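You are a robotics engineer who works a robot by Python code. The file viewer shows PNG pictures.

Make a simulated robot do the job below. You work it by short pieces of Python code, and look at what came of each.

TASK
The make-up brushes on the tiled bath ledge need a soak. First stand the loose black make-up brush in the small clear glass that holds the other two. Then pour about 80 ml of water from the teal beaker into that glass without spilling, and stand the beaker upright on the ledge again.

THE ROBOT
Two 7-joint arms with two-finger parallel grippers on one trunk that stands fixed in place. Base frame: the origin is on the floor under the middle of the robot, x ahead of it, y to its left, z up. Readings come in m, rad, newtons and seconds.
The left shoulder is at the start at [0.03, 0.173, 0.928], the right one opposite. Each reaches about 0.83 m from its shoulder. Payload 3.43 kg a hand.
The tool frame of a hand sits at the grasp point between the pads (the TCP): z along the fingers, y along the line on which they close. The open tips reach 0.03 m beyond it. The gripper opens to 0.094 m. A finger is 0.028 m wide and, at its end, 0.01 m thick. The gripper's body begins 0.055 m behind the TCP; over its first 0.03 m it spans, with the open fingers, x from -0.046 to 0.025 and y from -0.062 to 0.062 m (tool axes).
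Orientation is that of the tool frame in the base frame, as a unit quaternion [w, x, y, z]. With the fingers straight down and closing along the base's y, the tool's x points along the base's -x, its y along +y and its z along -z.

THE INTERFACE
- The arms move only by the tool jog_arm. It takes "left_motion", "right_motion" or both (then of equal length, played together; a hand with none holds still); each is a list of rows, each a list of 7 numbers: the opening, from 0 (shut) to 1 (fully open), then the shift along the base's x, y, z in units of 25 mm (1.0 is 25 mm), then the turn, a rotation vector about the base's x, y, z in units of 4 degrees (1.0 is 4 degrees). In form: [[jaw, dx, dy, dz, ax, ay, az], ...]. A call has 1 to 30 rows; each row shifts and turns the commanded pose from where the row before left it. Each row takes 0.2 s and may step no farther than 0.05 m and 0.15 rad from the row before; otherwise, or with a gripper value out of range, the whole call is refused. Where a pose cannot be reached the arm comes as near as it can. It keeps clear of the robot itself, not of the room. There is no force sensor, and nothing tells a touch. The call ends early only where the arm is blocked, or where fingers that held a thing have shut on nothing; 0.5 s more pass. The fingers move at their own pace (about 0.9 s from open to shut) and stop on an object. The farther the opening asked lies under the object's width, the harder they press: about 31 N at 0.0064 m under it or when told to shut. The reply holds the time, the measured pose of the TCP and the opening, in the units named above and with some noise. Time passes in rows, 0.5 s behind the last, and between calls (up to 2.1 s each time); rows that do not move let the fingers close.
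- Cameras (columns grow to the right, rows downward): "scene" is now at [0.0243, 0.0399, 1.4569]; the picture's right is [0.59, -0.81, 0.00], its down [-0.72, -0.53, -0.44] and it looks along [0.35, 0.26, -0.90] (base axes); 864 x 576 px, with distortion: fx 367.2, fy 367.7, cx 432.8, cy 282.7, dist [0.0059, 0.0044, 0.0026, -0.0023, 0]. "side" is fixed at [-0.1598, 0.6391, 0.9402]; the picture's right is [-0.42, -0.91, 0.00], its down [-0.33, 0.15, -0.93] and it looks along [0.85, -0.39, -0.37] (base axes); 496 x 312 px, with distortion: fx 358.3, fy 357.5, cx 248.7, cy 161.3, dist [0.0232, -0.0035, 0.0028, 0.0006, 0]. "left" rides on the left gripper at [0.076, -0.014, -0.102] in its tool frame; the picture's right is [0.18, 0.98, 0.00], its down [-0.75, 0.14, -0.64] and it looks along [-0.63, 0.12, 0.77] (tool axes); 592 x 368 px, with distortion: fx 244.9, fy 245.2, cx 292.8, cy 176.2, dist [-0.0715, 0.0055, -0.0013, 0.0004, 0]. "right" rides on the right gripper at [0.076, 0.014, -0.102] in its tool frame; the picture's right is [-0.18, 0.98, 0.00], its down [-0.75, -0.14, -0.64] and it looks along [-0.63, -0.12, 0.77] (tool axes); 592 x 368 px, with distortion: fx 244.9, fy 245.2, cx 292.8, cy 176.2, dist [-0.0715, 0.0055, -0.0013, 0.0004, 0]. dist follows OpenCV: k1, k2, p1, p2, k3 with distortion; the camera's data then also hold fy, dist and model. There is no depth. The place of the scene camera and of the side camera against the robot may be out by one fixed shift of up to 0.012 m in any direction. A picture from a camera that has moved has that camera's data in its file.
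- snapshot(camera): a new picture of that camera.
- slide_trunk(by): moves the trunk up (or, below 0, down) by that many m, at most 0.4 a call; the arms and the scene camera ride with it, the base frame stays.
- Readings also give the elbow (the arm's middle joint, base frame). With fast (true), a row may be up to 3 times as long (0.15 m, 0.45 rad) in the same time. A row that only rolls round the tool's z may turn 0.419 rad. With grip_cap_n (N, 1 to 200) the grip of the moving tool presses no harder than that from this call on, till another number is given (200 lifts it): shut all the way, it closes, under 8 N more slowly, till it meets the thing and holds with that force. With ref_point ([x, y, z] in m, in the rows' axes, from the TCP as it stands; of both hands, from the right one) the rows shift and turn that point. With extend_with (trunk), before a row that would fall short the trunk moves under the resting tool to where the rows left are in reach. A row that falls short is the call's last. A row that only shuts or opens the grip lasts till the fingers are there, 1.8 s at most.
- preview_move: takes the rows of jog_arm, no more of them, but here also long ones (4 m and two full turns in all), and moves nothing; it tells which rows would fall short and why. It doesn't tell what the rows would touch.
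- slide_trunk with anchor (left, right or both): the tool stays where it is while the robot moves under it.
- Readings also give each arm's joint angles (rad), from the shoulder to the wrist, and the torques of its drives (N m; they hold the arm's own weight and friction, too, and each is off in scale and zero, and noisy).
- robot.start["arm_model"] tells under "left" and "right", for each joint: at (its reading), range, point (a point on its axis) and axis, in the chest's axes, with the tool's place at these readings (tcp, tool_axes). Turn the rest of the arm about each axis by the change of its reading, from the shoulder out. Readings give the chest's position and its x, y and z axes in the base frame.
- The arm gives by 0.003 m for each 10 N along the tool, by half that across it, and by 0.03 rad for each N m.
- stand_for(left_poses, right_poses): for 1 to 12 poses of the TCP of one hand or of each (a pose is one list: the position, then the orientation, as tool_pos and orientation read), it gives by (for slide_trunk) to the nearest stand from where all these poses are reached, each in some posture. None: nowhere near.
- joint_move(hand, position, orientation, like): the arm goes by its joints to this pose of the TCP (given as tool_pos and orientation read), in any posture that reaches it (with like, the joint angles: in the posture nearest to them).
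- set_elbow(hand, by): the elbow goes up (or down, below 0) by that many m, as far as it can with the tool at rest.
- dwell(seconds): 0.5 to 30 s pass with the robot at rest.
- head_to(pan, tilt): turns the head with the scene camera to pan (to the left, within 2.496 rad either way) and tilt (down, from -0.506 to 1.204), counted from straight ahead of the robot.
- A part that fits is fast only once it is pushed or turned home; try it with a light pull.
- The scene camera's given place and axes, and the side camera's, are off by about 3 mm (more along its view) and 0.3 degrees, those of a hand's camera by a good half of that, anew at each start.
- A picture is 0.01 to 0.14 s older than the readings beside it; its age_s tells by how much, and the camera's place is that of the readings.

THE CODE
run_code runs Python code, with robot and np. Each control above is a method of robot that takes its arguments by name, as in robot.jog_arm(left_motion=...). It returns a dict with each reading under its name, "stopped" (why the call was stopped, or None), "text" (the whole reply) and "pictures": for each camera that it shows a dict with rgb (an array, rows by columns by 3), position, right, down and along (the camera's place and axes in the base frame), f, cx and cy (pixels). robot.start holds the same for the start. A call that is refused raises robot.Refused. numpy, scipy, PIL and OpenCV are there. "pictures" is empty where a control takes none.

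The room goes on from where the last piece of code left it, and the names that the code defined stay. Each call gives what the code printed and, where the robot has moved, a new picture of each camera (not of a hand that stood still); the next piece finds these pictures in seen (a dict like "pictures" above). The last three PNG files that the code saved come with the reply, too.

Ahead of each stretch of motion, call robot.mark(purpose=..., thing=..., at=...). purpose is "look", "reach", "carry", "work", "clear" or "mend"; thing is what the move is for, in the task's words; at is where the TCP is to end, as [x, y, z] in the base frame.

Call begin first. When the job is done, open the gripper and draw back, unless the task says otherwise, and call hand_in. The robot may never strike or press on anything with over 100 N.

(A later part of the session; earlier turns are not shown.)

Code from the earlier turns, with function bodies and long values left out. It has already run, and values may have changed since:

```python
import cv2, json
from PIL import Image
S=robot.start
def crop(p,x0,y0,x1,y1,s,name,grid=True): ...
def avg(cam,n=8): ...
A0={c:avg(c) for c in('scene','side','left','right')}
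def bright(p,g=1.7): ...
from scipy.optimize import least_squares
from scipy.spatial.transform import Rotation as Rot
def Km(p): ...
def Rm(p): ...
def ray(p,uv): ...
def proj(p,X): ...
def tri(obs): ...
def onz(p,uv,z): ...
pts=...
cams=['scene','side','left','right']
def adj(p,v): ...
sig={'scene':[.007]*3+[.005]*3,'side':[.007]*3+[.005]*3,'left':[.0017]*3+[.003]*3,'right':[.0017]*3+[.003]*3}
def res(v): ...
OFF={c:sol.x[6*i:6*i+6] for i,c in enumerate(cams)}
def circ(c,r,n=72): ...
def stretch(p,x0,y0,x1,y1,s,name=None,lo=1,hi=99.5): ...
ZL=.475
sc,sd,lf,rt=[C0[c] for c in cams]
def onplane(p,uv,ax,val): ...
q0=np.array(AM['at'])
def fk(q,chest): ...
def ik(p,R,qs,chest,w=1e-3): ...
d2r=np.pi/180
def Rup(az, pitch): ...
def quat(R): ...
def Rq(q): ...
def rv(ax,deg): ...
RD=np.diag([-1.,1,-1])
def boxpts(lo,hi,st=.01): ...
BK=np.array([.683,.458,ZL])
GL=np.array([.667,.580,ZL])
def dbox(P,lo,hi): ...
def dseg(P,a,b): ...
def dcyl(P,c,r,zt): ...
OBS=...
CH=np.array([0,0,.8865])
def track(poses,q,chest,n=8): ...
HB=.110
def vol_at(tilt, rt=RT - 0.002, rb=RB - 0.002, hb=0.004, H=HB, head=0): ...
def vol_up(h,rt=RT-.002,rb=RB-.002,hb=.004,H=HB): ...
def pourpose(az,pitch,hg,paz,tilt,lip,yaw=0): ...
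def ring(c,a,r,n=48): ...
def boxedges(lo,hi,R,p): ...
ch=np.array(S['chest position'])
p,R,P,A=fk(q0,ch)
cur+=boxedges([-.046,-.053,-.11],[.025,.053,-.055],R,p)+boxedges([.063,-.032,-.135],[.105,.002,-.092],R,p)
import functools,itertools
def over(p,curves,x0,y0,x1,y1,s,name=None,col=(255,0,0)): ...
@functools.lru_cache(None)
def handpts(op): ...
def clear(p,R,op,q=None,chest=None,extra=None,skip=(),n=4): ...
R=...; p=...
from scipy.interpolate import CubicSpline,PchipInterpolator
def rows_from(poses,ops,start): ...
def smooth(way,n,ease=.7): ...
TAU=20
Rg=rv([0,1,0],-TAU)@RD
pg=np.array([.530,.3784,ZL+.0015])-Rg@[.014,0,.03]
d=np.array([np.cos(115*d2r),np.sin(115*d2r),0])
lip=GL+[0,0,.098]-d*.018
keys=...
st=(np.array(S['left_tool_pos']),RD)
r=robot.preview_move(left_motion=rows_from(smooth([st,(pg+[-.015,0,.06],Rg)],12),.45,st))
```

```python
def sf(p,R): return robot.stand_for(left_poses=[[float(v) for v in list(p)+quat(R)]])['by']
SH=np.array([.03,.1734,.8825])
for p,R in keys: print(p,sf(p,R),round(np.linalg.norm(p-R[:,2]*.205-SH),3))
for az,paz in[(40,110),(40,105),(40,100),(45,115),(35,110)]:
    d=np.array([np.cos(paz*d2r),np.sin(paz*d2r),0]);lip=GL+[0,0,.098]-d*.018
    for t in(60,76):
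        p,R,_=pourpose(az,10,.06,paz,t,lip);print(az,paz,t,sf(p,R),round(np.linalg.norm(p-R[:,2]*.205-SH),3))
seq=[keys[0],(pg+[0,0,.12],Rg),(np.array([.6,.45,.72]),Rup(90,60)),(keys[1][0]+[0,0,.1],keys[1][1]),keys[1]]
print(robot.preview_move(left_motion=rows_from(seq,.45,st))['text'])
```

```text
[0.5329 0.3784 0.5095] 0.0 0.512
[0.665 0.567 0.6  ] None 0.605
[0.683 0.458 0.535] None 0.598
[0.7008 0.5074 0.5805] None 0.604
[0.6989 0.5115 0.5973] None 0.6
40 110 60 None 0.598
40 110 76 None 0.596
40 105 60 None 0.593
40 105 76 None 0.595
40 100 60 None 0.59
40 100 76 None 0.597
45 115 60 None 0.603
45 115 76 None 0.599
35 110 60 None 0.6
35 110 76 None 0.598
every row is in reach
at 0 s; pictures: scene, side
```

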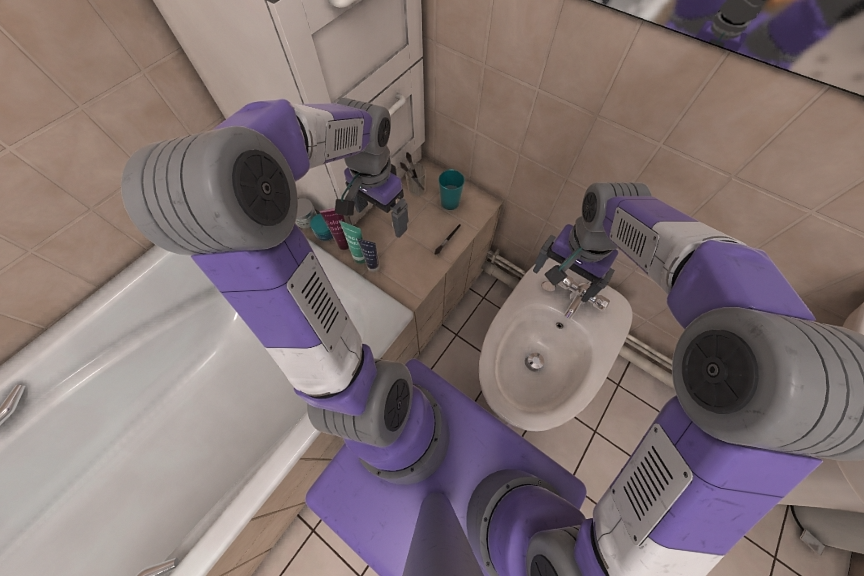

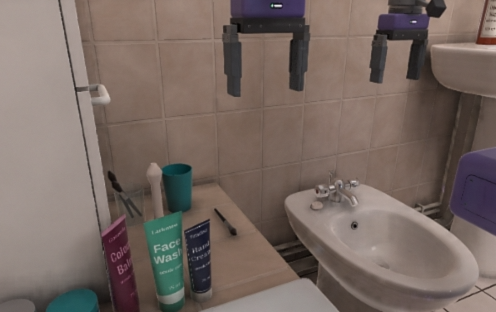

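```python
Rb=Rup(25,10);pb=BK+[0,0,.06]
seq2=seq+[(np.array([.61,.51,.68]),Rup(42,35)),(np.array([.57,.42,.64]),Rup(25,30)),(pb-Rb[:,2]*.09,Rb),(pb,Rb),(pb+[0,0,.04],Rb),keys[3],keys[4]]
print(robot.preview_move(left_motion=rows_from(seq2,.45,st))['text'])
for n in(8,9,10,11): print(n,robot.preview_move(left_motion=rows_from(seq2[:n],.45,st))['text'])
```

```text
every row is in reach
8 every row is in reach
9 every row is in reach
10 every row is in reach
11 every row is in reach
at 0 s; pictures: scene, side
```

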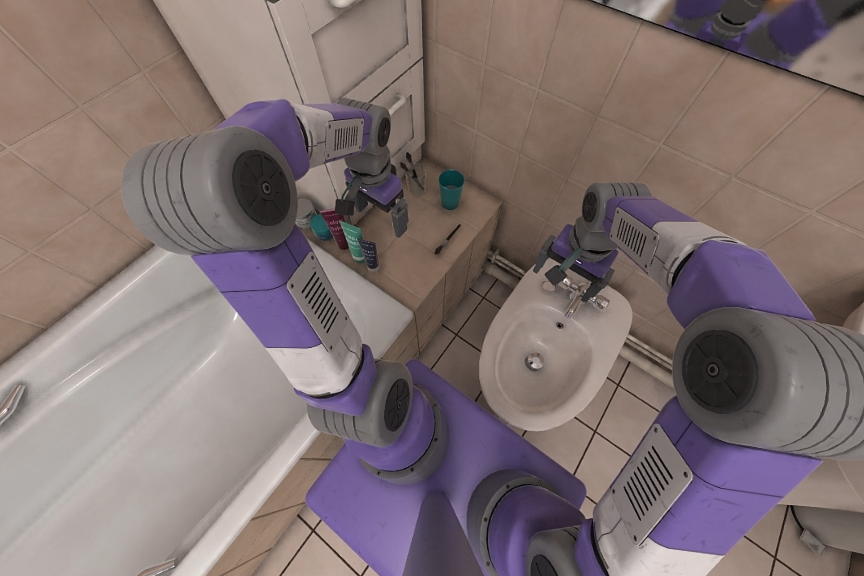

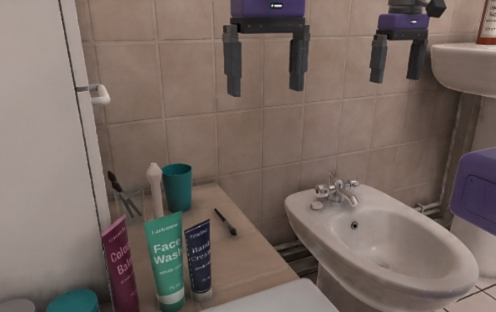

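```python
def show(r):
    global last
    last=r
    print('stopped',r['stopped'],'t',r['time'],'pos',r['left_tool_pos'],'op',r['left_opening'],'q',r['left_joint angles'],'chest',r['chest position'],'tau',r['left_joint torques'])
    print('err mm',(np.array(r['left_tool_pos'])-cmd[0])*1e3,'deg',Rot.from_matrix(Rq(r['left_orientation'])@cmd[1].T).as_rotvec()/d2r)
def go(poses,ops,**kw):
    global cmd
    rows=rows_from(poses,ops,cmd)
    pv=robot.preview_move(left_motion=rows)['text']
    if pv.strip()!='every row is in reach': print('NOT MOVED',pv);return None
    r=robot.jog_arm(left_motion=rows,**kw);cmd=poses[-1];show(r);return r
def mark(purpose,thing,at): robot.mark(purpose=purpose,thing=thing,at=[float(v) for v in at])
mark('reach','loose black make-up brush',pg)
r=robot.slide_trunk(by=-0.04);print(r['text'])
cmd=(np.array(r['left_tool_pos']),Rq(r['left_orientation']))
pre=pg+[-.012,0,.05]
path=smooth([cmd,(np.array([.46,.383,.68]),rv([0,1,0],-14)@RD),(pre,Rg)],13)
r=go(path,list(np.linspace(.95,.4,8))+[.4]*5)
print(r['text'])
```

```text
time: 1.1
left_tool_pos: [0.321, 0.3953, 0.8266]
left_orientation: [0.0, 0.0, 1.0, 0.0]
left_opening: 0.0942
left_joint angles: [0.421, 0.054, -0.086, 2.004, -0.375, 0.941, -0.305]
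left_joint torques: [-2.02, -8.38, 2.56, -4.07, -0.03, -0.16, 0.03]
left_elbow: [0.0758, 0.3072, 1.1802]
right_tool_pos: [0.428, 0.0294, 0.8064]
right_orientation: [0.0, 0.0, 1.0, 0.0]
right_opening: 0.0939
right_joint angles: [-0.689, 0.677, -0.222, 1.696, -0.204, 0.962, 0.635]
right_joint torques: [-4.22, -10.27, 1.6, -7.86, 0.09, -0.22, 0.06]
right_elbow: [0.2125, -0.122, 1.1527]
trunk travel left (down, up): [-0.004, 0.406]
chest position: [-0.0005, 0.0004, 0.8879]
chest axes: [[1.0, 0.0, 0.0], [0.0, 1.0, 0.0], [0.0, 0.0, 1.0]]
head pan, tilt: [0.634, 1.115]
stopped None t 4.1 pos [0.522, 0.3798, 0.5586] op 0.038 q [0.468, 0.941, -0.073, 1.569, -0.363, 0.169, -0.216] chest [-0.0005, 0.0004, 0.8878] tau [-4.11, -16.52, 2.56, -2.65, 0.0, -0.55, 0.0]
err mm [ 1.1049  1.4    -0.8791] deg [-0.0929 -0.0359 -0.1327]
time: 4.1
left_tool_pos: [0.522, 0.3798, 0.5586]
left_orientation: [0.174, 0.001, 0.985, -0.001]
left_opening: 0.038
left_joint angles: [0.468, 0.941, -0.073, 1.569, -0.363, 0.169, -0.216]
left_joint torques: [-4.11, -16.52, 2.56, -2.65, 0.0, -0.55, 0.0]
left_elbow: [0.2809, 0.3505, 0.996]
right_tool_pos: [0.428, 0.0292, 0.8059]
right_orientation: [0.0, 0.0, 1.0, 0.0]
right_opening: 0.0939
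right_joint angles: [-0.689, 0.677, -0.222, 1.696, -0.204, 0.962, 0.635]
right_joint torques: [-4.34, -10.45, 1.67, -8.34, 0.14, -0.07, 0.04]
right_elbow: [0.2139, -0.1193, 1.1528]
left joints allow a turn about the tool's z of: [3.491, -4.538]
trunk travel left (down, up): [-0.004, 0.406]
chest position: [-0.0005, 0.0004, 0.8878]
chest axes: [[1.0, 0.0, 0.0], [0.0, 1.0, 0.0], [0.0, 0.0, 1.0]]
head pan, tilt: [0.634, 1.115]
at 4 s; pictures: scene, right, left, side
```

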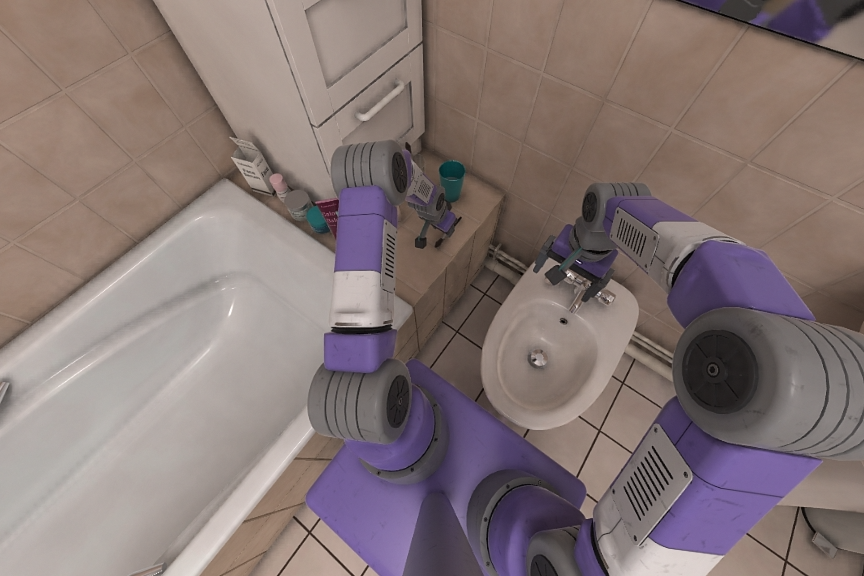

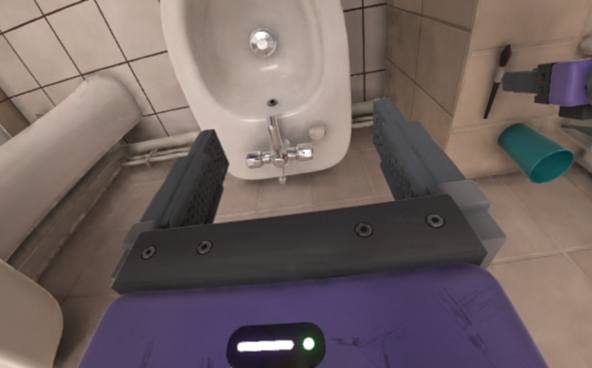

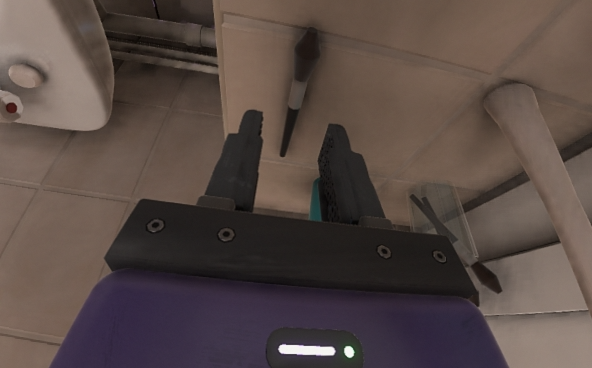

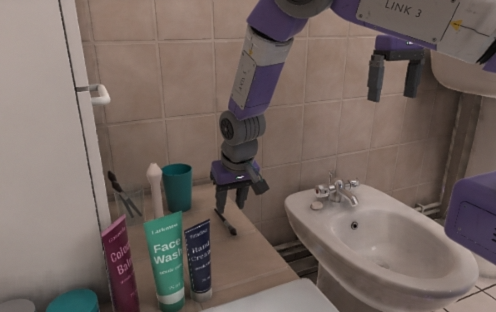

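```python
A1={c:avg(c) for c in cams};C1={c:adj(A1[c],OFF[c]) for c in cams}
def toolpose_from_cam(p):
    # camera mount from the start readings
    R=Rm(p).T@np.linalg.inv(RCT);U,_,V=np.linalg.svd(R);R=U@V;return p['position']-R@PCT,R
pS,RS,_,_=fk(q0,np.array(S['chest position']))
RCT=RD.T@Rm(A0['left']).T;PCT=RD.T@(A0['left']['position']-np.array(S['left_tool_pos']));print(PCT,RCT)
pt,Rt_=toolpose_from_cam(A1['left']);print(pt,Rot.from_matrix(Rt_@Rg.T).as_rotvec()/d2r)
def fingers(p,R,op): return boxedges([-.014,op/2,0],[.014,op/2+.01,.03],R,p)+boxedges([-.014,-op/2-.01,0],[.014,-op/2,.03],R,p)
cur=fingers(pt,Rt_,.038)+[np.array([[.6282,.3787,.4795],[.4894,.3785,.4833]])]+[ring(np.array(c),[1,0,0],.005) for c in([.5547,.3785,.4822],[.5252,.3783,.4827])]
over(A1['left'],cur,200,10,400,190,6,'a.png');stretch(A1['left'],390,150,540,310,7,'b.png')
a=over(C1['side'],cur,190,170,270,250,9);b=over(C1['right'],cur,470,40,550,120,9);Image.fromarray(np.hstack([a,b])).save('c.png')
```

```text
[ 0.0772 -0.0162 -0.1045] [[ 0.183  -0.753  -0.6321]
 [ 0.9832  0.1403  0.1174]
 [ 0.0002 -0.6429  0.766 ]]
[0.5234 0.3815 0.5559] [-0.0893  0.0522 -0.0239]
at 4 s; pictures: a.png, b.png, c.png
```

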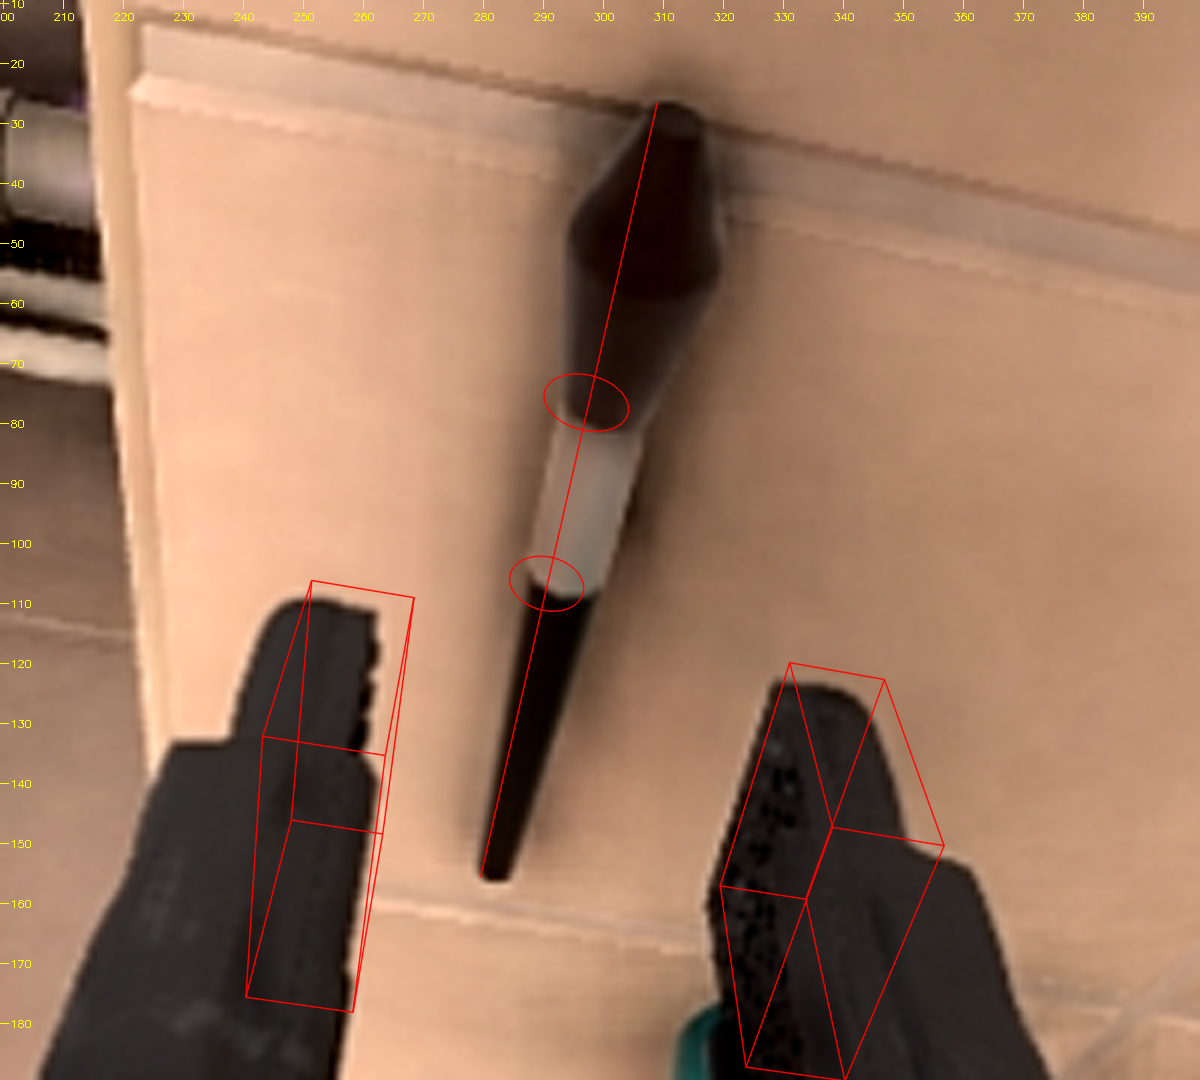

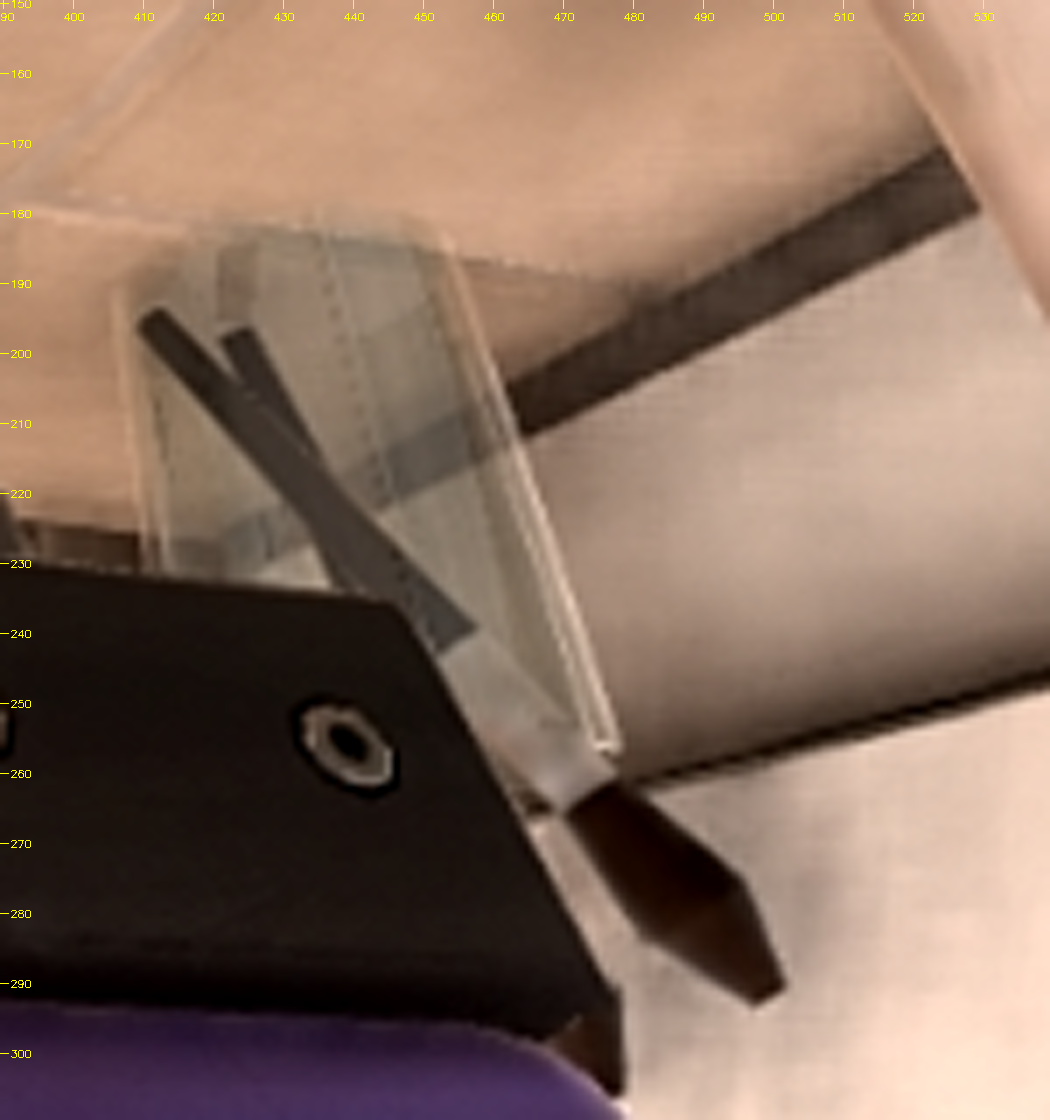

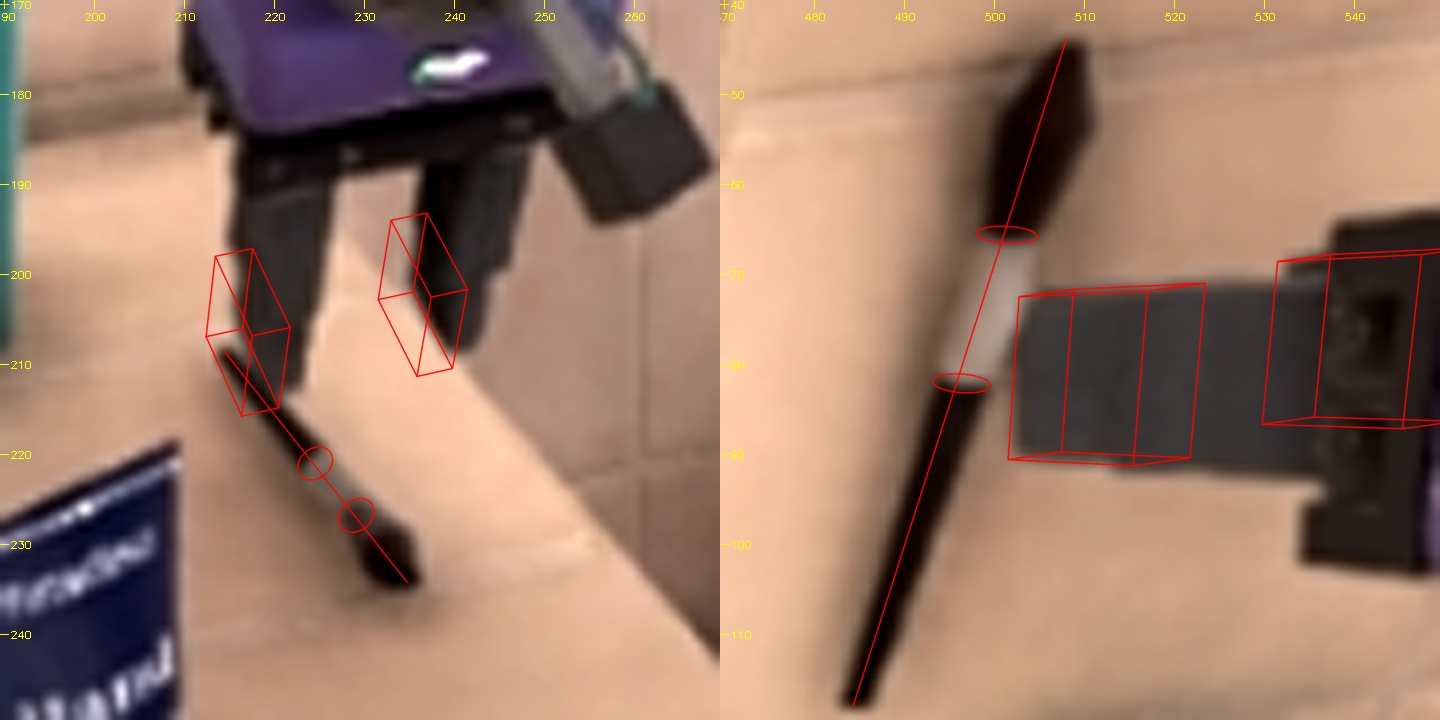

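```python
PCT=np.array([.076,-.014,-.102])
VIEWS={c+'0':(c,A0[c]) for c in cams};VIEWS.update({c+'1':(c,A1[c]) for c in('scene','left','right')})
OB={k:{c+'0':uv for c,uv in v.items()} for k,v in pts.items() if k!='corner'}
OB['handle_end'].update(left1=(282,155),right1=(484.8,118.2));OB['ferr_lo'].update(left1=(294,104.7),right1=(496.8,82.3));OB['ferr_hi'].update(left1=(300,76.7),right1=(502,66.3));OB['br_tip'].update(left1=(312,29.3),right1=(508.5,44.3))
OB['b2end'].update(left1=(410.7,194.8));OB['b1end'].update(left1=(423.2,197));OB['b2tip'].update(left1=(499.6,291.7));OB['tile_x1'].update(left1=(389,177.5))
def BA(verbose=True):
    vn=list(VIEWS);names=list(OB)
    X0=np.array([tri([(VIEWS[v][1],np.array(uv)) for v,uv in OB[k].items()])[0] for k in names])
    def unpack(v):
        off={c:v[6*i:6*i+6] for i,c in enumerate(cams)};per=v[24:24+6*len(vn)].reshape(-1,6);C={}
        for n,e in zip(vn,per):
            c,p=VIEWS[n];Rc=Rm(p).T;C[n]=adj(p,np.r_[Rc@off[c][:3],Rc@off[c][3:]]+e)
        return off,per,C,v[24+6*len(vn):].reshape(-1,3)
    def res(v):
        off,per,C,X=unpack(v);r=[]
        for k,x in zip(names,X):
            for n,uv in OB[k].items(): r+=list((proj(C[n],x)[0]-uv)/0.45)
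        for c in cams: r+=list(off[c]/sig[c])
        r+=list((per/([.001]*3+[.001]*3)).ravel());return r
    s=least_squares(res,np.r_[np.zeros(24+6*len(vn)),X0.ravel()],loss='soft_l1',f_scale=2)
    off,per,C,X=unpack(s.x)
    if verbose:
        for k,x in zip(names,X):print(k,x,{n:tuple((proj(C[n],x)[0]-uv).round(1).tolist()) for n,uv in OB[k].items() if np.abs(proj(C[n],x)[0]-uv).max()>.9})
        print(off)
    return off,C,dict(zip(names,X))
OFFC,CC,XX=BA()
print(toolpose_from_cam(A1['left'])[0],toolpose_from_cam(CC['left1'])[0])
pt,Rt_=toolpose_from_cam(CC['left1'])
cur=fingers(pt,Rt_,.038)+[np.array([XX['handle_end'],XX['br_tip']])]
a=over(CC['side0'],cur,190,170,270,250,7);b=over(CC['right1'],cur,470,40,550,120,7);c=over(CC['left1'],cur,220,50,360,190,4);Image.fromarray(np.hstack([a,b,c])).save('c.png')
```

```text
handle_end [0.6312 0.3815 0.4762] {}
ferr_lo [0.5569 0.3814 0.4775] {'side0': (0.2, 0.9)}
ferr_hi [0.5273 0.3807 0.4794] {}
br_tip [0.4916 0.3808 0.4803] {}
beak_top [0.6867 0.461  0.5825] {}
tile_x1 [0.6504 0.5182 0.4717] {}
tile_x2 [0.4991 0.5195 0.4707] {}
b1tip [0.672  0.6204 0.6117] {}
b2tip [0.6344 0.6171 0.6001] {}
b2end [0.675  0.5619 0.4774] {}
b1end [0.6764 0.5822 0.4771] {}
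white_top [0.5081 0.544  0.6783] {}
{'scene': array([-0.0026,  0.0005,  0.001 , -0.0007, -0.0003, -0.    ]), 'side': array([-0.0039,  0.0015, -0.0015, -0.0018, -0.0005,  0.0008]), 'left': array([ 0.0001,  0.0002, -0.0008, -0.0003,  0.0031,  0.0006]), 'right': array([-0.0003,  0.0003,  0.0009, -0.0012, -0.0008, -0.0006])}
[0.5214 0.3793 0.5578] [0.5206 0.3791 0.5587]
at 4 s; pictures: c.png
```

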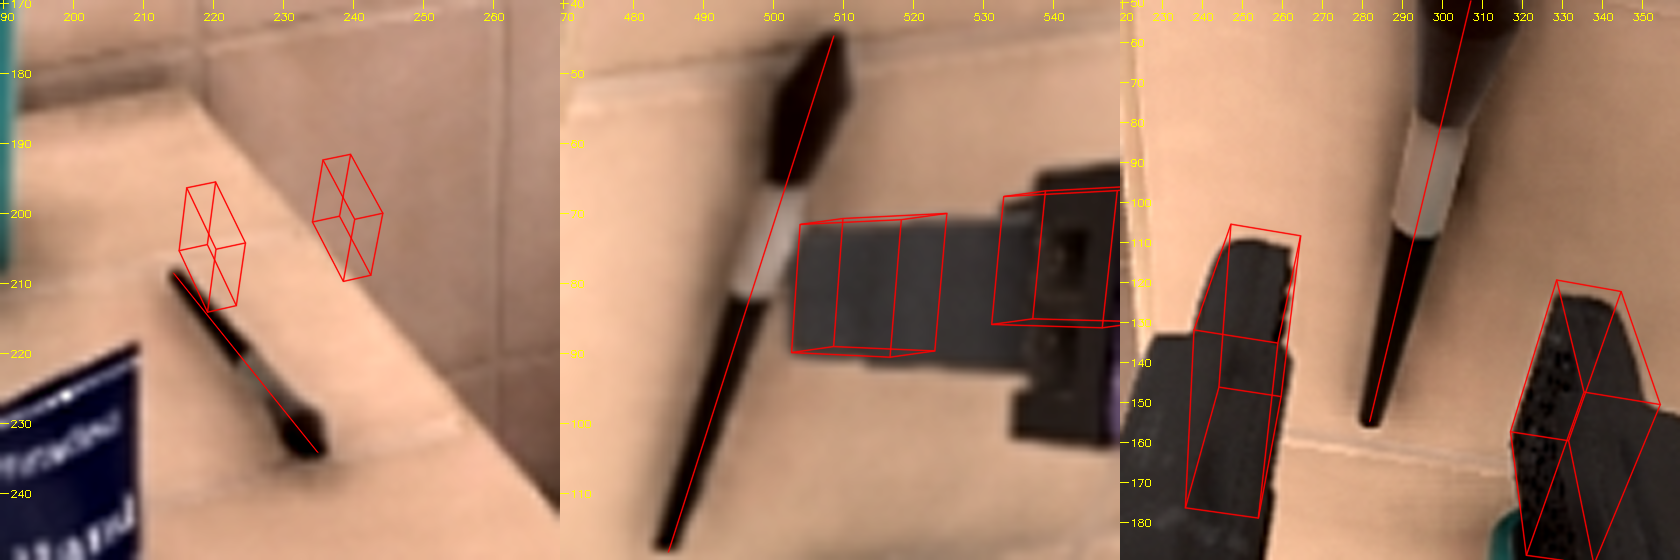

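```python
pg=np.array([.535,.380,.5072])
mark('reach','loose black make-up brush',pg)
path=smooth([cmd,(pg,Rg)],5)
r=go(path+[(pg,Rg)]*2,[.4,.35,.3,.3,.3,.3,0],grip_cap_n=20)
A2={c:avg(c,4) for c in('left','right')}
stretch(A2['left'],200,10,400,190,5,'a.png');stretch(A2['right'],460,30,560,130,8,'b.png');
```

```text
stopped None t 7.0 pos [0.5353, 0.3815, 0.507] op 0.0104 q [0.504, 1.1, -0.058, 1.415, -0.367, 0.164, -0.234] chest [-0.0005, 0.0004, 0.8878] tau [-4.18, -16.69, 2.31, -3.39, 0.07, -0.49, -0.06]
err mm [ 0.3  1.5 -0.2] deg [-0.0929 -0.0359 -0.1327]
at 7 s; pictures: scene, left, side, a.png, b.png
```

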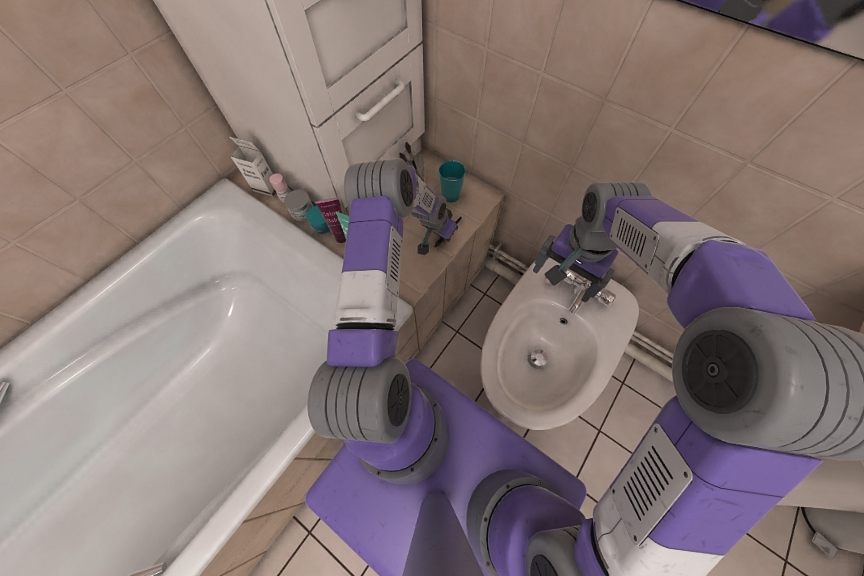

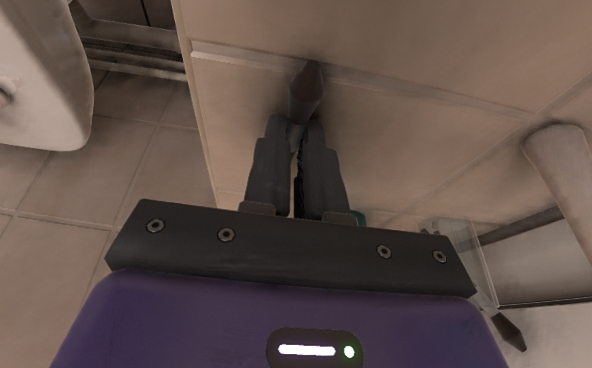

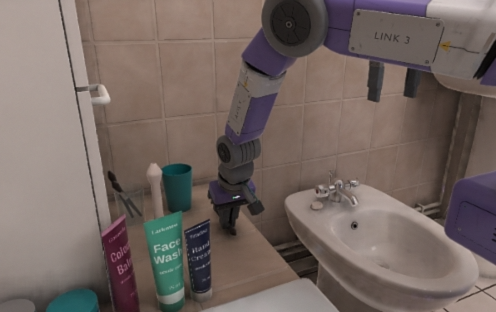

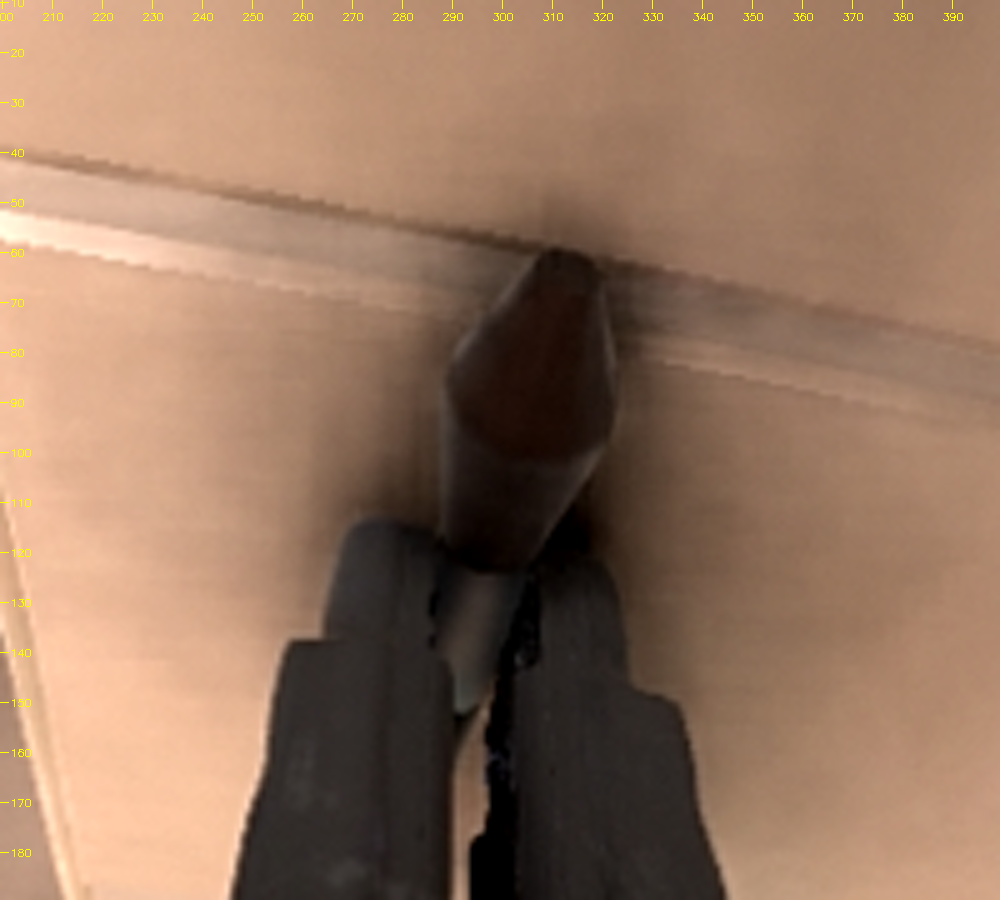

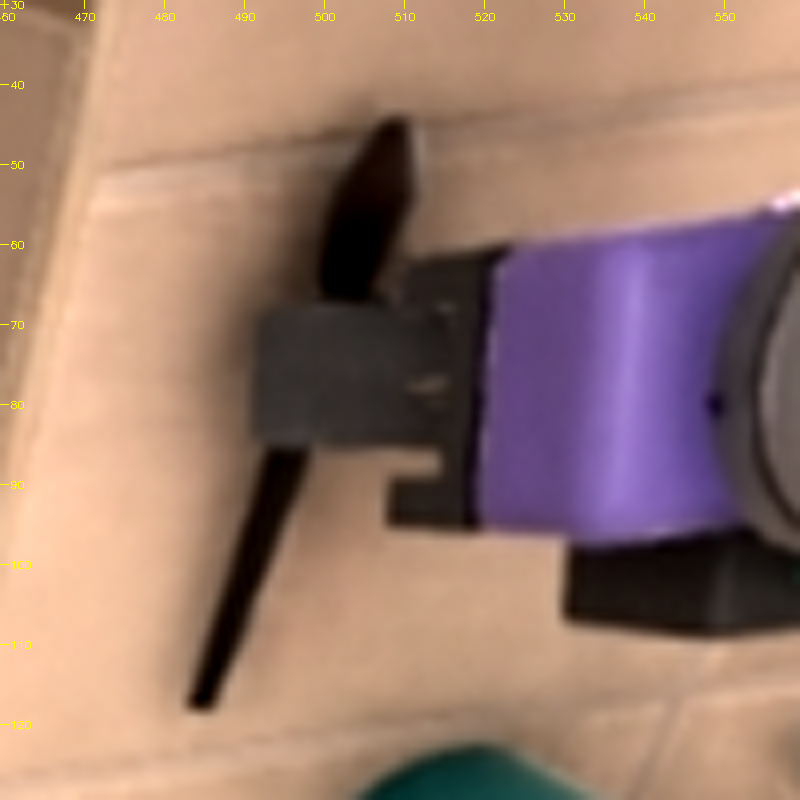

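```python
ZL=.4722;BK=np.array([.686,.461,ZL]);GL=np.array([.6695,.583,ZL]);HG=.085
ptg,Rtg=toolpose_from_cam(A2['left']);print(ptg)
eT=Rtg.T@(XX['handle_end']-ptg);tT=Rtg.T@(XX['br_tip']-ptg);eT[1]=tT[1]=0;print(eT,tT)
prof=lambda s:np.interp(s,[0,.074,.104,.123,.14],[.003,.005,.0052,.0083,.003])
def dbrush(P,a,b):
    u=(b-a)/np.linalg.norm(b-a);s=np.clip((P-a)@u,0,.14);return np.linalg.norm(P-a-s[:,None]*u,axis=1)-prof(s)
def dglass(P):
    r=np.linalg.norm(P[:,:2]-GL[:2],axis=1);Q=np.stack([r,0*r,P[:,2]-ZL],1);return dseg(Q,[.027,0,0],[.0315,0,HG])-.0012
OBS.update(white=lambda P:dseg(P,[.508,.544,.475],[.508,.544,.663])-.018,glass=dglass,beaker=lambda P:dcyl(P,BK,.0375,ZL+HB),b1=lambda P:dbrush(P,XX['b1end'],XX['b1tip']),b2=lambda P:dbrush(P,XX['b2end'],XX['b2tip']))
ss=np.linspace(0,.14,29);uT=(tT-eT)/np.linalg.norm(tT-eT)
def inspose(ex,ey,ez,az,pitch,roll):
    R=Rup(az,pitch);R=rv([np.cos(az*d2r),np.sin(az*d2r),0],roll)@R;return GL+[ex,ey,ez]-R@eT,R
def brclear(p,R):
    B=p+R@eT+ss[:,None]*(R@uT);return {k:round(float((OBS[k](B)-prof(ss)).min()),4) for k in('b1','b2','glass','beaker','white','cab')}
out=[]
for ex,ey,az,pitch,roll in itertools.product([-.016,-.008,0,.008,.014],[-.016,-.008,0],[35,45],[28,35,42],[0,8]):
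    if np.hypot(ex,ey)>.02: continue
    p,R=inspose(ex,ey,.012,az,pitch,roll);b=brclear(p,R)
    if min(b.values())<.001: continue
    c=clear(p,R,.022,n=3);out.append((min(min(c.values()),2*min(b.values())),(ex,ey,az,pitch,roll),(R@uT).round(2),{k:b[k] for k in('b1','b2','glass')},c))
for o in sorted(out,key=lambda o:-o[0])[:14]:print(o)
```

```text
[0.5349 0.3803 0.5075]
[-0.08   0.     0.062] [0.0499 0.     0.0109]
(-0.0, (0.008, -0.008, 35, 28, 0), array([0.09, 0.07, 0.99]), {'b1': 0.0029, 'b2': 0.004, 'glass': 0.0101}, {'glass': -0.0, 'b1': 0.005, 'b2': 0.011})
(-0.0, (0.008, -0.008, 35, 28, 8), array([ 0.17, -0.05,  0.98]), {'b1': 0.0029, 'b2': 0.0039, 'glass': 0.0014}, {'glass': -0.0, 'beaker': 0.002, 'b1': 0.015})
(-0.0, (0.008, -0.008, 35, 35, 0), array([0.19, 0.13, 0.97]), {'b1': 0.0029, 'b2': 0.0045, 'glass': 0.0028}, {'glass': -0.0, 'b1': 0.001, 'b2': 0.009})
(-0.0, (0.008, -0.008, 45, 28, 0), array([0.08, 0.08, 0.99]), {'b1': 0.0029, 'b2': 0.004, 'glass': 0.0112}, {'glass': -0.0, 'beaker': 0.0, 'b1': 0.005})
(-0.0, (0.008, -0.008, 45, 28, 8), array([ 0.18, -0.02,  0.98]), {'b1': 0.0029, 'b2': 0.004, 'glass': 0.002}, {'glass': -0.0, 'beaker': 0.0, 'b1': 0.015})
(0.0, (0.008, -0.008, 45, 35, 0), array([0.17, 0.17, 0.97]), {'b1': 0.0029, 'b2': 0.0045, 'glass': 0.0044}, {'beaker': 0.0, 'b1': -0.0, 'glass': 0.001})
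(-0.0, (0.014, -0.008, 45, 28, 0), array([0.08, 0.08, 0.99]), {'b1': 0.0054, 'b2': 0.0084, 'glass': 0.0053}, {'glass': -0.0, 'beaker': 0.0, 'b1': 0.007})
(-0.001, (-0.008, 0, 45, 35, 8), array([0.26, 0.07, 0.96]), {'b1': 0.0012, 'b2': 0.0014, 'glass': 0.0117}, {'b1': -0.001, 'beaker': 0.002, 'glass': 0.003})
(-0.001, (0.014, -0.008, 35, 28, 0), array([0.09, 0.07, 0.99]), {'b1': 0.0054, 'b2': 0.0084, 'glass': 0.0042}, {'glass': -0.001, 'b1': 0.006, 'beaker': 0.01})
(-0.001, (0.014, 0, 45, 28, 0), array([0.08, 0.08, 0.99]), {'b1': 0.0013, 'b2': 0.0137, 'glass': 0.0045}, {'b1': -0.001, 'glass': 0.001, 'beaker': 0.001})
(-0.002, (0.014, 0, 35, 28, 0), array([0.09, 0.07, 0.99]), {'b1': 0.0013, 'b2': 0.0137, 'glass': 0.0039}, {'b1': -0.002, 'glass': -0.0, 'b2': 0.006})
(-0.005, (0, -0.008, 35, 42, 0), array([0.29, 0.2 , 0.94]), {'b1': 0.003, 'b2': 0.0011, 'glass': 0.0012}, {'b1': -0.005, 'glass': -0.001, 'b2': 0.007})
(-0.005, (0, -0.008, 45, 42, 0), array([0.25, 0.25, 0.94]), {'b1': 0.0018, 'b2': 0.0013, 'glass': 0.0024}, {'b1': -0.005, 'glass': -0.0, 'b2': 0.006})
at 7 s; pictures: none, as the robot has not moved
```

```python
for a in[(.011,-.007,.021,37,31,0),(.011,-.007,.021,37,31,-3),(.011,-.009,.021,37,31,-3),(.011,-.009,.024,37,31,-3),(.011,-.009,.021,32,31,-3)]:
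    p,R=inspose(*a);q,e=ik(p,R,np.array([.46,1.37,-.28,.73,-2.09,.31,-.91]),CH);print(a,(R@uT).round(2),brclear(p,R),clear(p,R,.018,q,CH,n=6),q.round(2))
ph,Rh=inspose(.011,-.009,.021,37,31,-3);ph=ph+[0,0,.085]+np.array([-.004,-.012,0])
way=[cmd,(pg+[0,0,.05],Rg),(np.array([.555,.385,.66]),Rup(125,85)),(np.array([.61,.45,.715]),Rup(62,52)),(ph,Rh)]
path=smooth(way,28,.6)
def check(path,op,skip=(),extraT=None,step=1):
    q=np.array(last['left_joint angles']);ch=np.array(last['chest position'])
    rows=np.array(rows_from(path,0,cmd));print('max step',np.linalg.norm(rows[:,1:4],axis=1).max()*.025,np.linalg.norm(rows[:,4:],axis=1).max()*4*d2r)
    for i,(p,R) in enumerate(path):
        q,e=ik(p,R,q,ch)
        if i%step==0 or i==len(path)-1: print(i,p.round(3),q.round(2),round(e,3),clear(p,R,op if np.isscalar(op) else round(op[i]*.094,3),q,ch,None if extraT is None else extraT@R.T+p,skip,n=3))
check(path,.01,extraT=eT+ss[:,None]*uT)
print(robot.preview_move(left_motion=rows_from(path,0,cmd))['text'])
```

```text
(0.011, -0.007, 0.021, 37, 31, 0) [0.13 0.1  0.99] {'b1': 0.005, 'b2': 0.0063, 'glass': 0.006, 'beaker': 0.0746, 'white': 0.1544, 'cab': 0.0369} {'b1': 0.007, 'glass': 0.008, 'beaker': 0.011, 'b2': 0.016, 'white': 0.024, 'cab': 0.029} [ 0.55  1.37 -0.14  0.69 -2.37  0.2  -0.86]
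(0.011, -0.007, 0.021, 37, 31, -3) [0.1  0.14 0.98] {'b1': 0.005, 'b2': 0.0063, 'glass': 0.0078, 'beaker': 0.0746, 'white': 0.1544, 'cab': 0.0317} {'b1': 0.003, 'glass': 0.009, 'b2': 0.012, 'beaker': 0.016, 'white': 0.019, 'cab': 0.025} [ 0.6   1.36 -0.01  0.7  -2.49  0.2  -0.82]
(0.011, -0.009, 0.021, 37, 31, -3) [0.1  0.14 0.98] {'b1': 0.0068, 'b2': 0.0053, 'glass': 0.008, 'beaker': 0.0726, 'white': 0.1541, 'cab': 0.0337} {'b1': 0.005, 'glass': 0.009, 'b2': 0.013, 'beaker': 0.015, 'white': 0.02, 'cab': 0.027} [ 0.6   1.35 -0.01  0.71 -2.5   0.21 -0.81]
(0.011, -0.009, 0.024, 37, 31, -3) [0.1  0.14 0.98] {'b1': 0.0075, 'b2': 0.0056, 'glass': 0.0083, 'beaker': 0.0726, 'white': 0.1541, 'cab': 0.0337} {'b1': 0.006, 'glass': 0.012, 'b2': 0.015, 'beaker': 0.016, 'white': 0.02, 'cab': 0.027} [ 0.6   1.34 -0.01  0.73 -2.5   0.22 -0.82]
(0.011, -0.009, 0.021, 32, 31, -3) [0.11 0.13 0.98] {'b1': 0.0068, 'b2': 0.0053, 'glass': 0.0072, 'beaker': 0.0726, 'white': 0.1541, 'cab': 0.0349} {'b1': 0.005, 'white': 0.007, 'glass': 0.009, 'b2': 0.012, 'beaker': 0.023, 'cab': 0.028} [ 0.7   1.35  0.21  0.71 -2.68  0.17 -0.91]
max step 0.022024501060360295 0.17526009078397842
0 [0.535 0.38  0.521] [ 0.48  1.06 -0.07  1.45 -0.36  0.17 -0.22] 0.0 {'ledge': 0.016, 'beaker': 0.06, 'tubes': 0.093}
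1 [0.535 0.38  0.539] [ 0.47  1.02 -0.07  1.48 -0.36  0.19 -0.22] 0.0 {'ledge': 0.033, 'beaker': 0.06, 'tubes': 0.095}
2 [0.535 0.38  0.555] [ 0.46  0.97 -0.07  1.5  -0.36  0.2  -0.22] 0.0 {'ledge': 0.05, 'beaker': 0.06, 'tubes': 0.095}
3 [0.535 0.38  0.568] [ 0.46  0.94 -0.06  1.52 -0.36  0.23 -0.22] 0.0 {'beaker': 0.061, 'ledge': 0.063, 'tubes': 0.094}
4 [0.536 0.38  0.582] [ 0.46  0.92 -0.04  1.51 -0.37  0.28 -0.25] 0.0 {'beaker': 0.064, 'ledge': 0.076, 'tubes': 0.091}
5 [0.537 0.38  0.595] [ 0.46  0.9  -0.02  1.49 -0.39  0.36 -0.31] 0.0 {'beaker': 0.069, 'ledge': 0.086, 'tubes': 0.086}
6 [0.539 0.381 0.608] [ 0.47  0.89  0.01  1.44 -0.41  0.47 -0.4 ] 0.0 {'beaker': 0.077, 'tubes': 0.082, 'white': 0.09}
7 [0.541 0.381 0.62 ] [ 0.47  0.89  0.05  1.38 -0.44  0.6  -0.51] 0.0 {'tubes': 0.084, 'beaker': 0.087, 'white': 0.09}
8 [0.544 0.382 0.631] [ 0.46  0.91  0.07  1.3  -0.47  0.74 -0.64] 0.0 {'white': 0.095, 'tubes': 0.097, 'beaker': 0.099}
9 [0.547 0.383 0.641] [ 0.44  0.94  0.09  1.21 -0.51  0.87 -0.77] 0.0 {'white': 0.104, 'beaker': 0.106, 'ledge': 0.109}
10 [0.551 0.384 0.651] [ 0.42  0.96  0.1   1.13 -0.54  0.99 -0.9 ] 0.0 {'white': 0.105, 'beaker': 0.107, 'ledge': 0.114}
11 [0.555 0.385 0.659] [ 0.4   0.98  0.1   1.06 -0.57  1.07 -1.01] 0.0 {'white': 0.101, 'beaker': 0.109, 'ledge': 0.119}
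12 [0.559 0.387 0.668] [ 0.38  1.    0.1   1.02 -0.61  1.13 -1.11] 0.0 {'white': 0.097, 'beaker': 0.11, 'ledge': 0.124}
13 [0.563 0.39  0.677] [ 0.35  1.    0.1   0.99 -0.66  1.16 -1.21] 0.0 {'white': 0.095, 'beaker': 0.11, 'ledge': 0.13}
14 [0.568 0.395 0.686] [ 0.33  1.    0.09  0.99 -0.72  1.16 -1.3 ] 0.0 {'white': 0.094, 'beaker': 0.11, 'handle': 0.126}
15 [0.574 0.402 0.694] [ 0.31  0.99  0.07  1.01 -0.79  1.14 -1.39] 0.0 {'white': 0.097, 'beaker': 0.11, 'handle': 0.126}
16 [0.58  0.409 0.701] [ 0.29  0.97  0.05  1.04 -0.86  1.09 -1.46] 0.0 {'white': 0.103, 'beaker': 0.109, 'handle': 0.126}
17 [0.587 0.418 0.707] [ 0.28  0.95  0.03  1.09 -0.95  1.02 -1.52] 0.0 {'beaker': 0.103, 'white': 0.104, 'handle': 0.125}
18 [0.594 0.428 0.711] [ 0.27  0.92  0.01  1.14 -1.03  0.94 -1.55] 0.0 {'beaker': 0.093, 'white': 0.102, 'handle': 0.124}
19 [0.601 0.437 0.714] [ 0.26  0.91 -0.02  1.19 -1.12  0.85 -1.56] 0.0 {'beaker': 0.082, 'white': 0.103, 'handle': 0.122}
20 [0.608 0.448 0.715] [ 0.26  0.9  -0.05  1.23 -1.21  0.76 -1.55] 0.0 {'beaker': 0.069, 'white': 0.105, 'handle': 0.119}
21 [0.616 0.46  0.714] [ 0.26  0.9  -0.09  1.25 -1.31  0.66 -1.52] 0.0 {'beaker': 0.055, 'white': 0.105, 'handle': 0.113}
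22 [0.625 0.477 0.709] [ 0.27  0.91 -0.14  1.25 -1.42  0.55 -1.46] 0.0 {'beaker': 0.04, 'white': 0.097, 'handle': 0.1}
23 [0.634 0.496 0.703] [ 0.29  0.94 -0.19  1.24 -1.57  0.44 -1.36] 0.0 {'beaker': 0.031, 'white': 0.074, 'glass': 0.083}
24 [0.643 0.514 0.696] [ 0.33  0.97 -0.21  1.2  -1.78  0.35 -1.22] 0.0 {'beaker': 0.03, 'white': 0.056, 'glass': 0.058}
25 [0.651 0.532 0.69 ] [ 0.41  1.01 -0.15  1.14 -2.03  0.31 -1.07] 0.0 {'glass': 0.037, 'beaker': 0.039, 'white': 0.045}
26 [0.658 0.547 0.684] [ 0.5   1.04 -0.05  1.08 -2.24  0.3  -0.98] 0.0 {'glass': 0.025, 'handle': 0.035, 'white': 0.036}
27 [0.664 0.559 0.679] [ 0.57  1.08  0.04  1.02 -2.4   0.28 -0.93] 0.0 {'glass': 0.022, 'handle': 0.023, 'white': 0.028}
every row is in reach
at 7 s; pictures: scene, side
```

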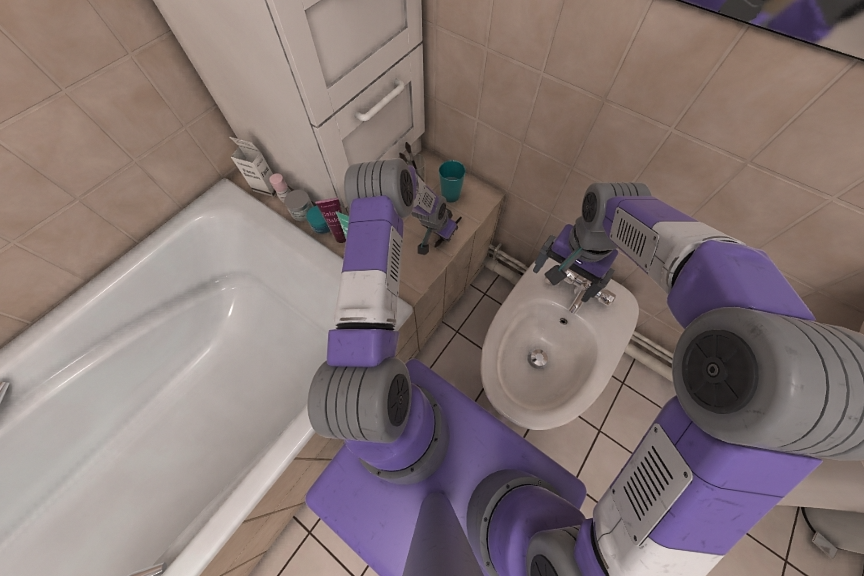

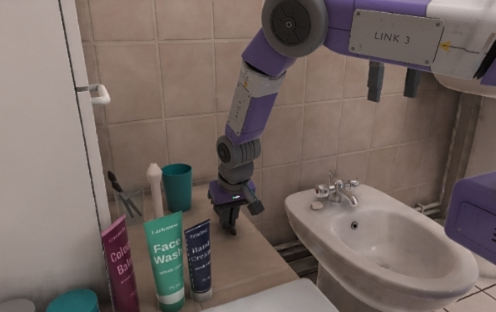

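```python
pm,Rm_=path[23][0]+[0,0,.004],path[23][1]
p1=smooth([cmd,(pg+[0,0,.05],Rg),(np.array([.555,.385,.66]),Rup(125,85)),(np.array([.61,.45,.715]),Rup(62,52)),(pm,Rm_)],29,.45)
rows=np.array(rows_from(p1,0,cmd));print(np.linalg.norm(rows[:,4:],axis=1).max()*4*d2r)
mark('carry','loose black make-up brush',inspose(.011,-.009,.021,37,31,-3)[0])
r=go(p1,0)
A3={c:avg(c) for c in cams}
crop(bright(A3['left'],1.6),180,40,520,260,4,'a.png');
```

```text
0.1480089284079795
stopped None t 13.2 pos [0.6346, 0.4977, 0.7078] op 0.0104 q [0.284, 0.935, -0.206, 1.229, -1.529, 0.431, -1.393] chest [-0.0004, 0.0005, 0.8878] tau [-5.08, -17.49, 0.46, -5.29, -0.33, 0.01, 0.08]
err mm [0.3767 2.1951 0.5434] deg [-0.218   0.0443  0.1287]
at 13 s; pictures: scene, left, side, a.png
```

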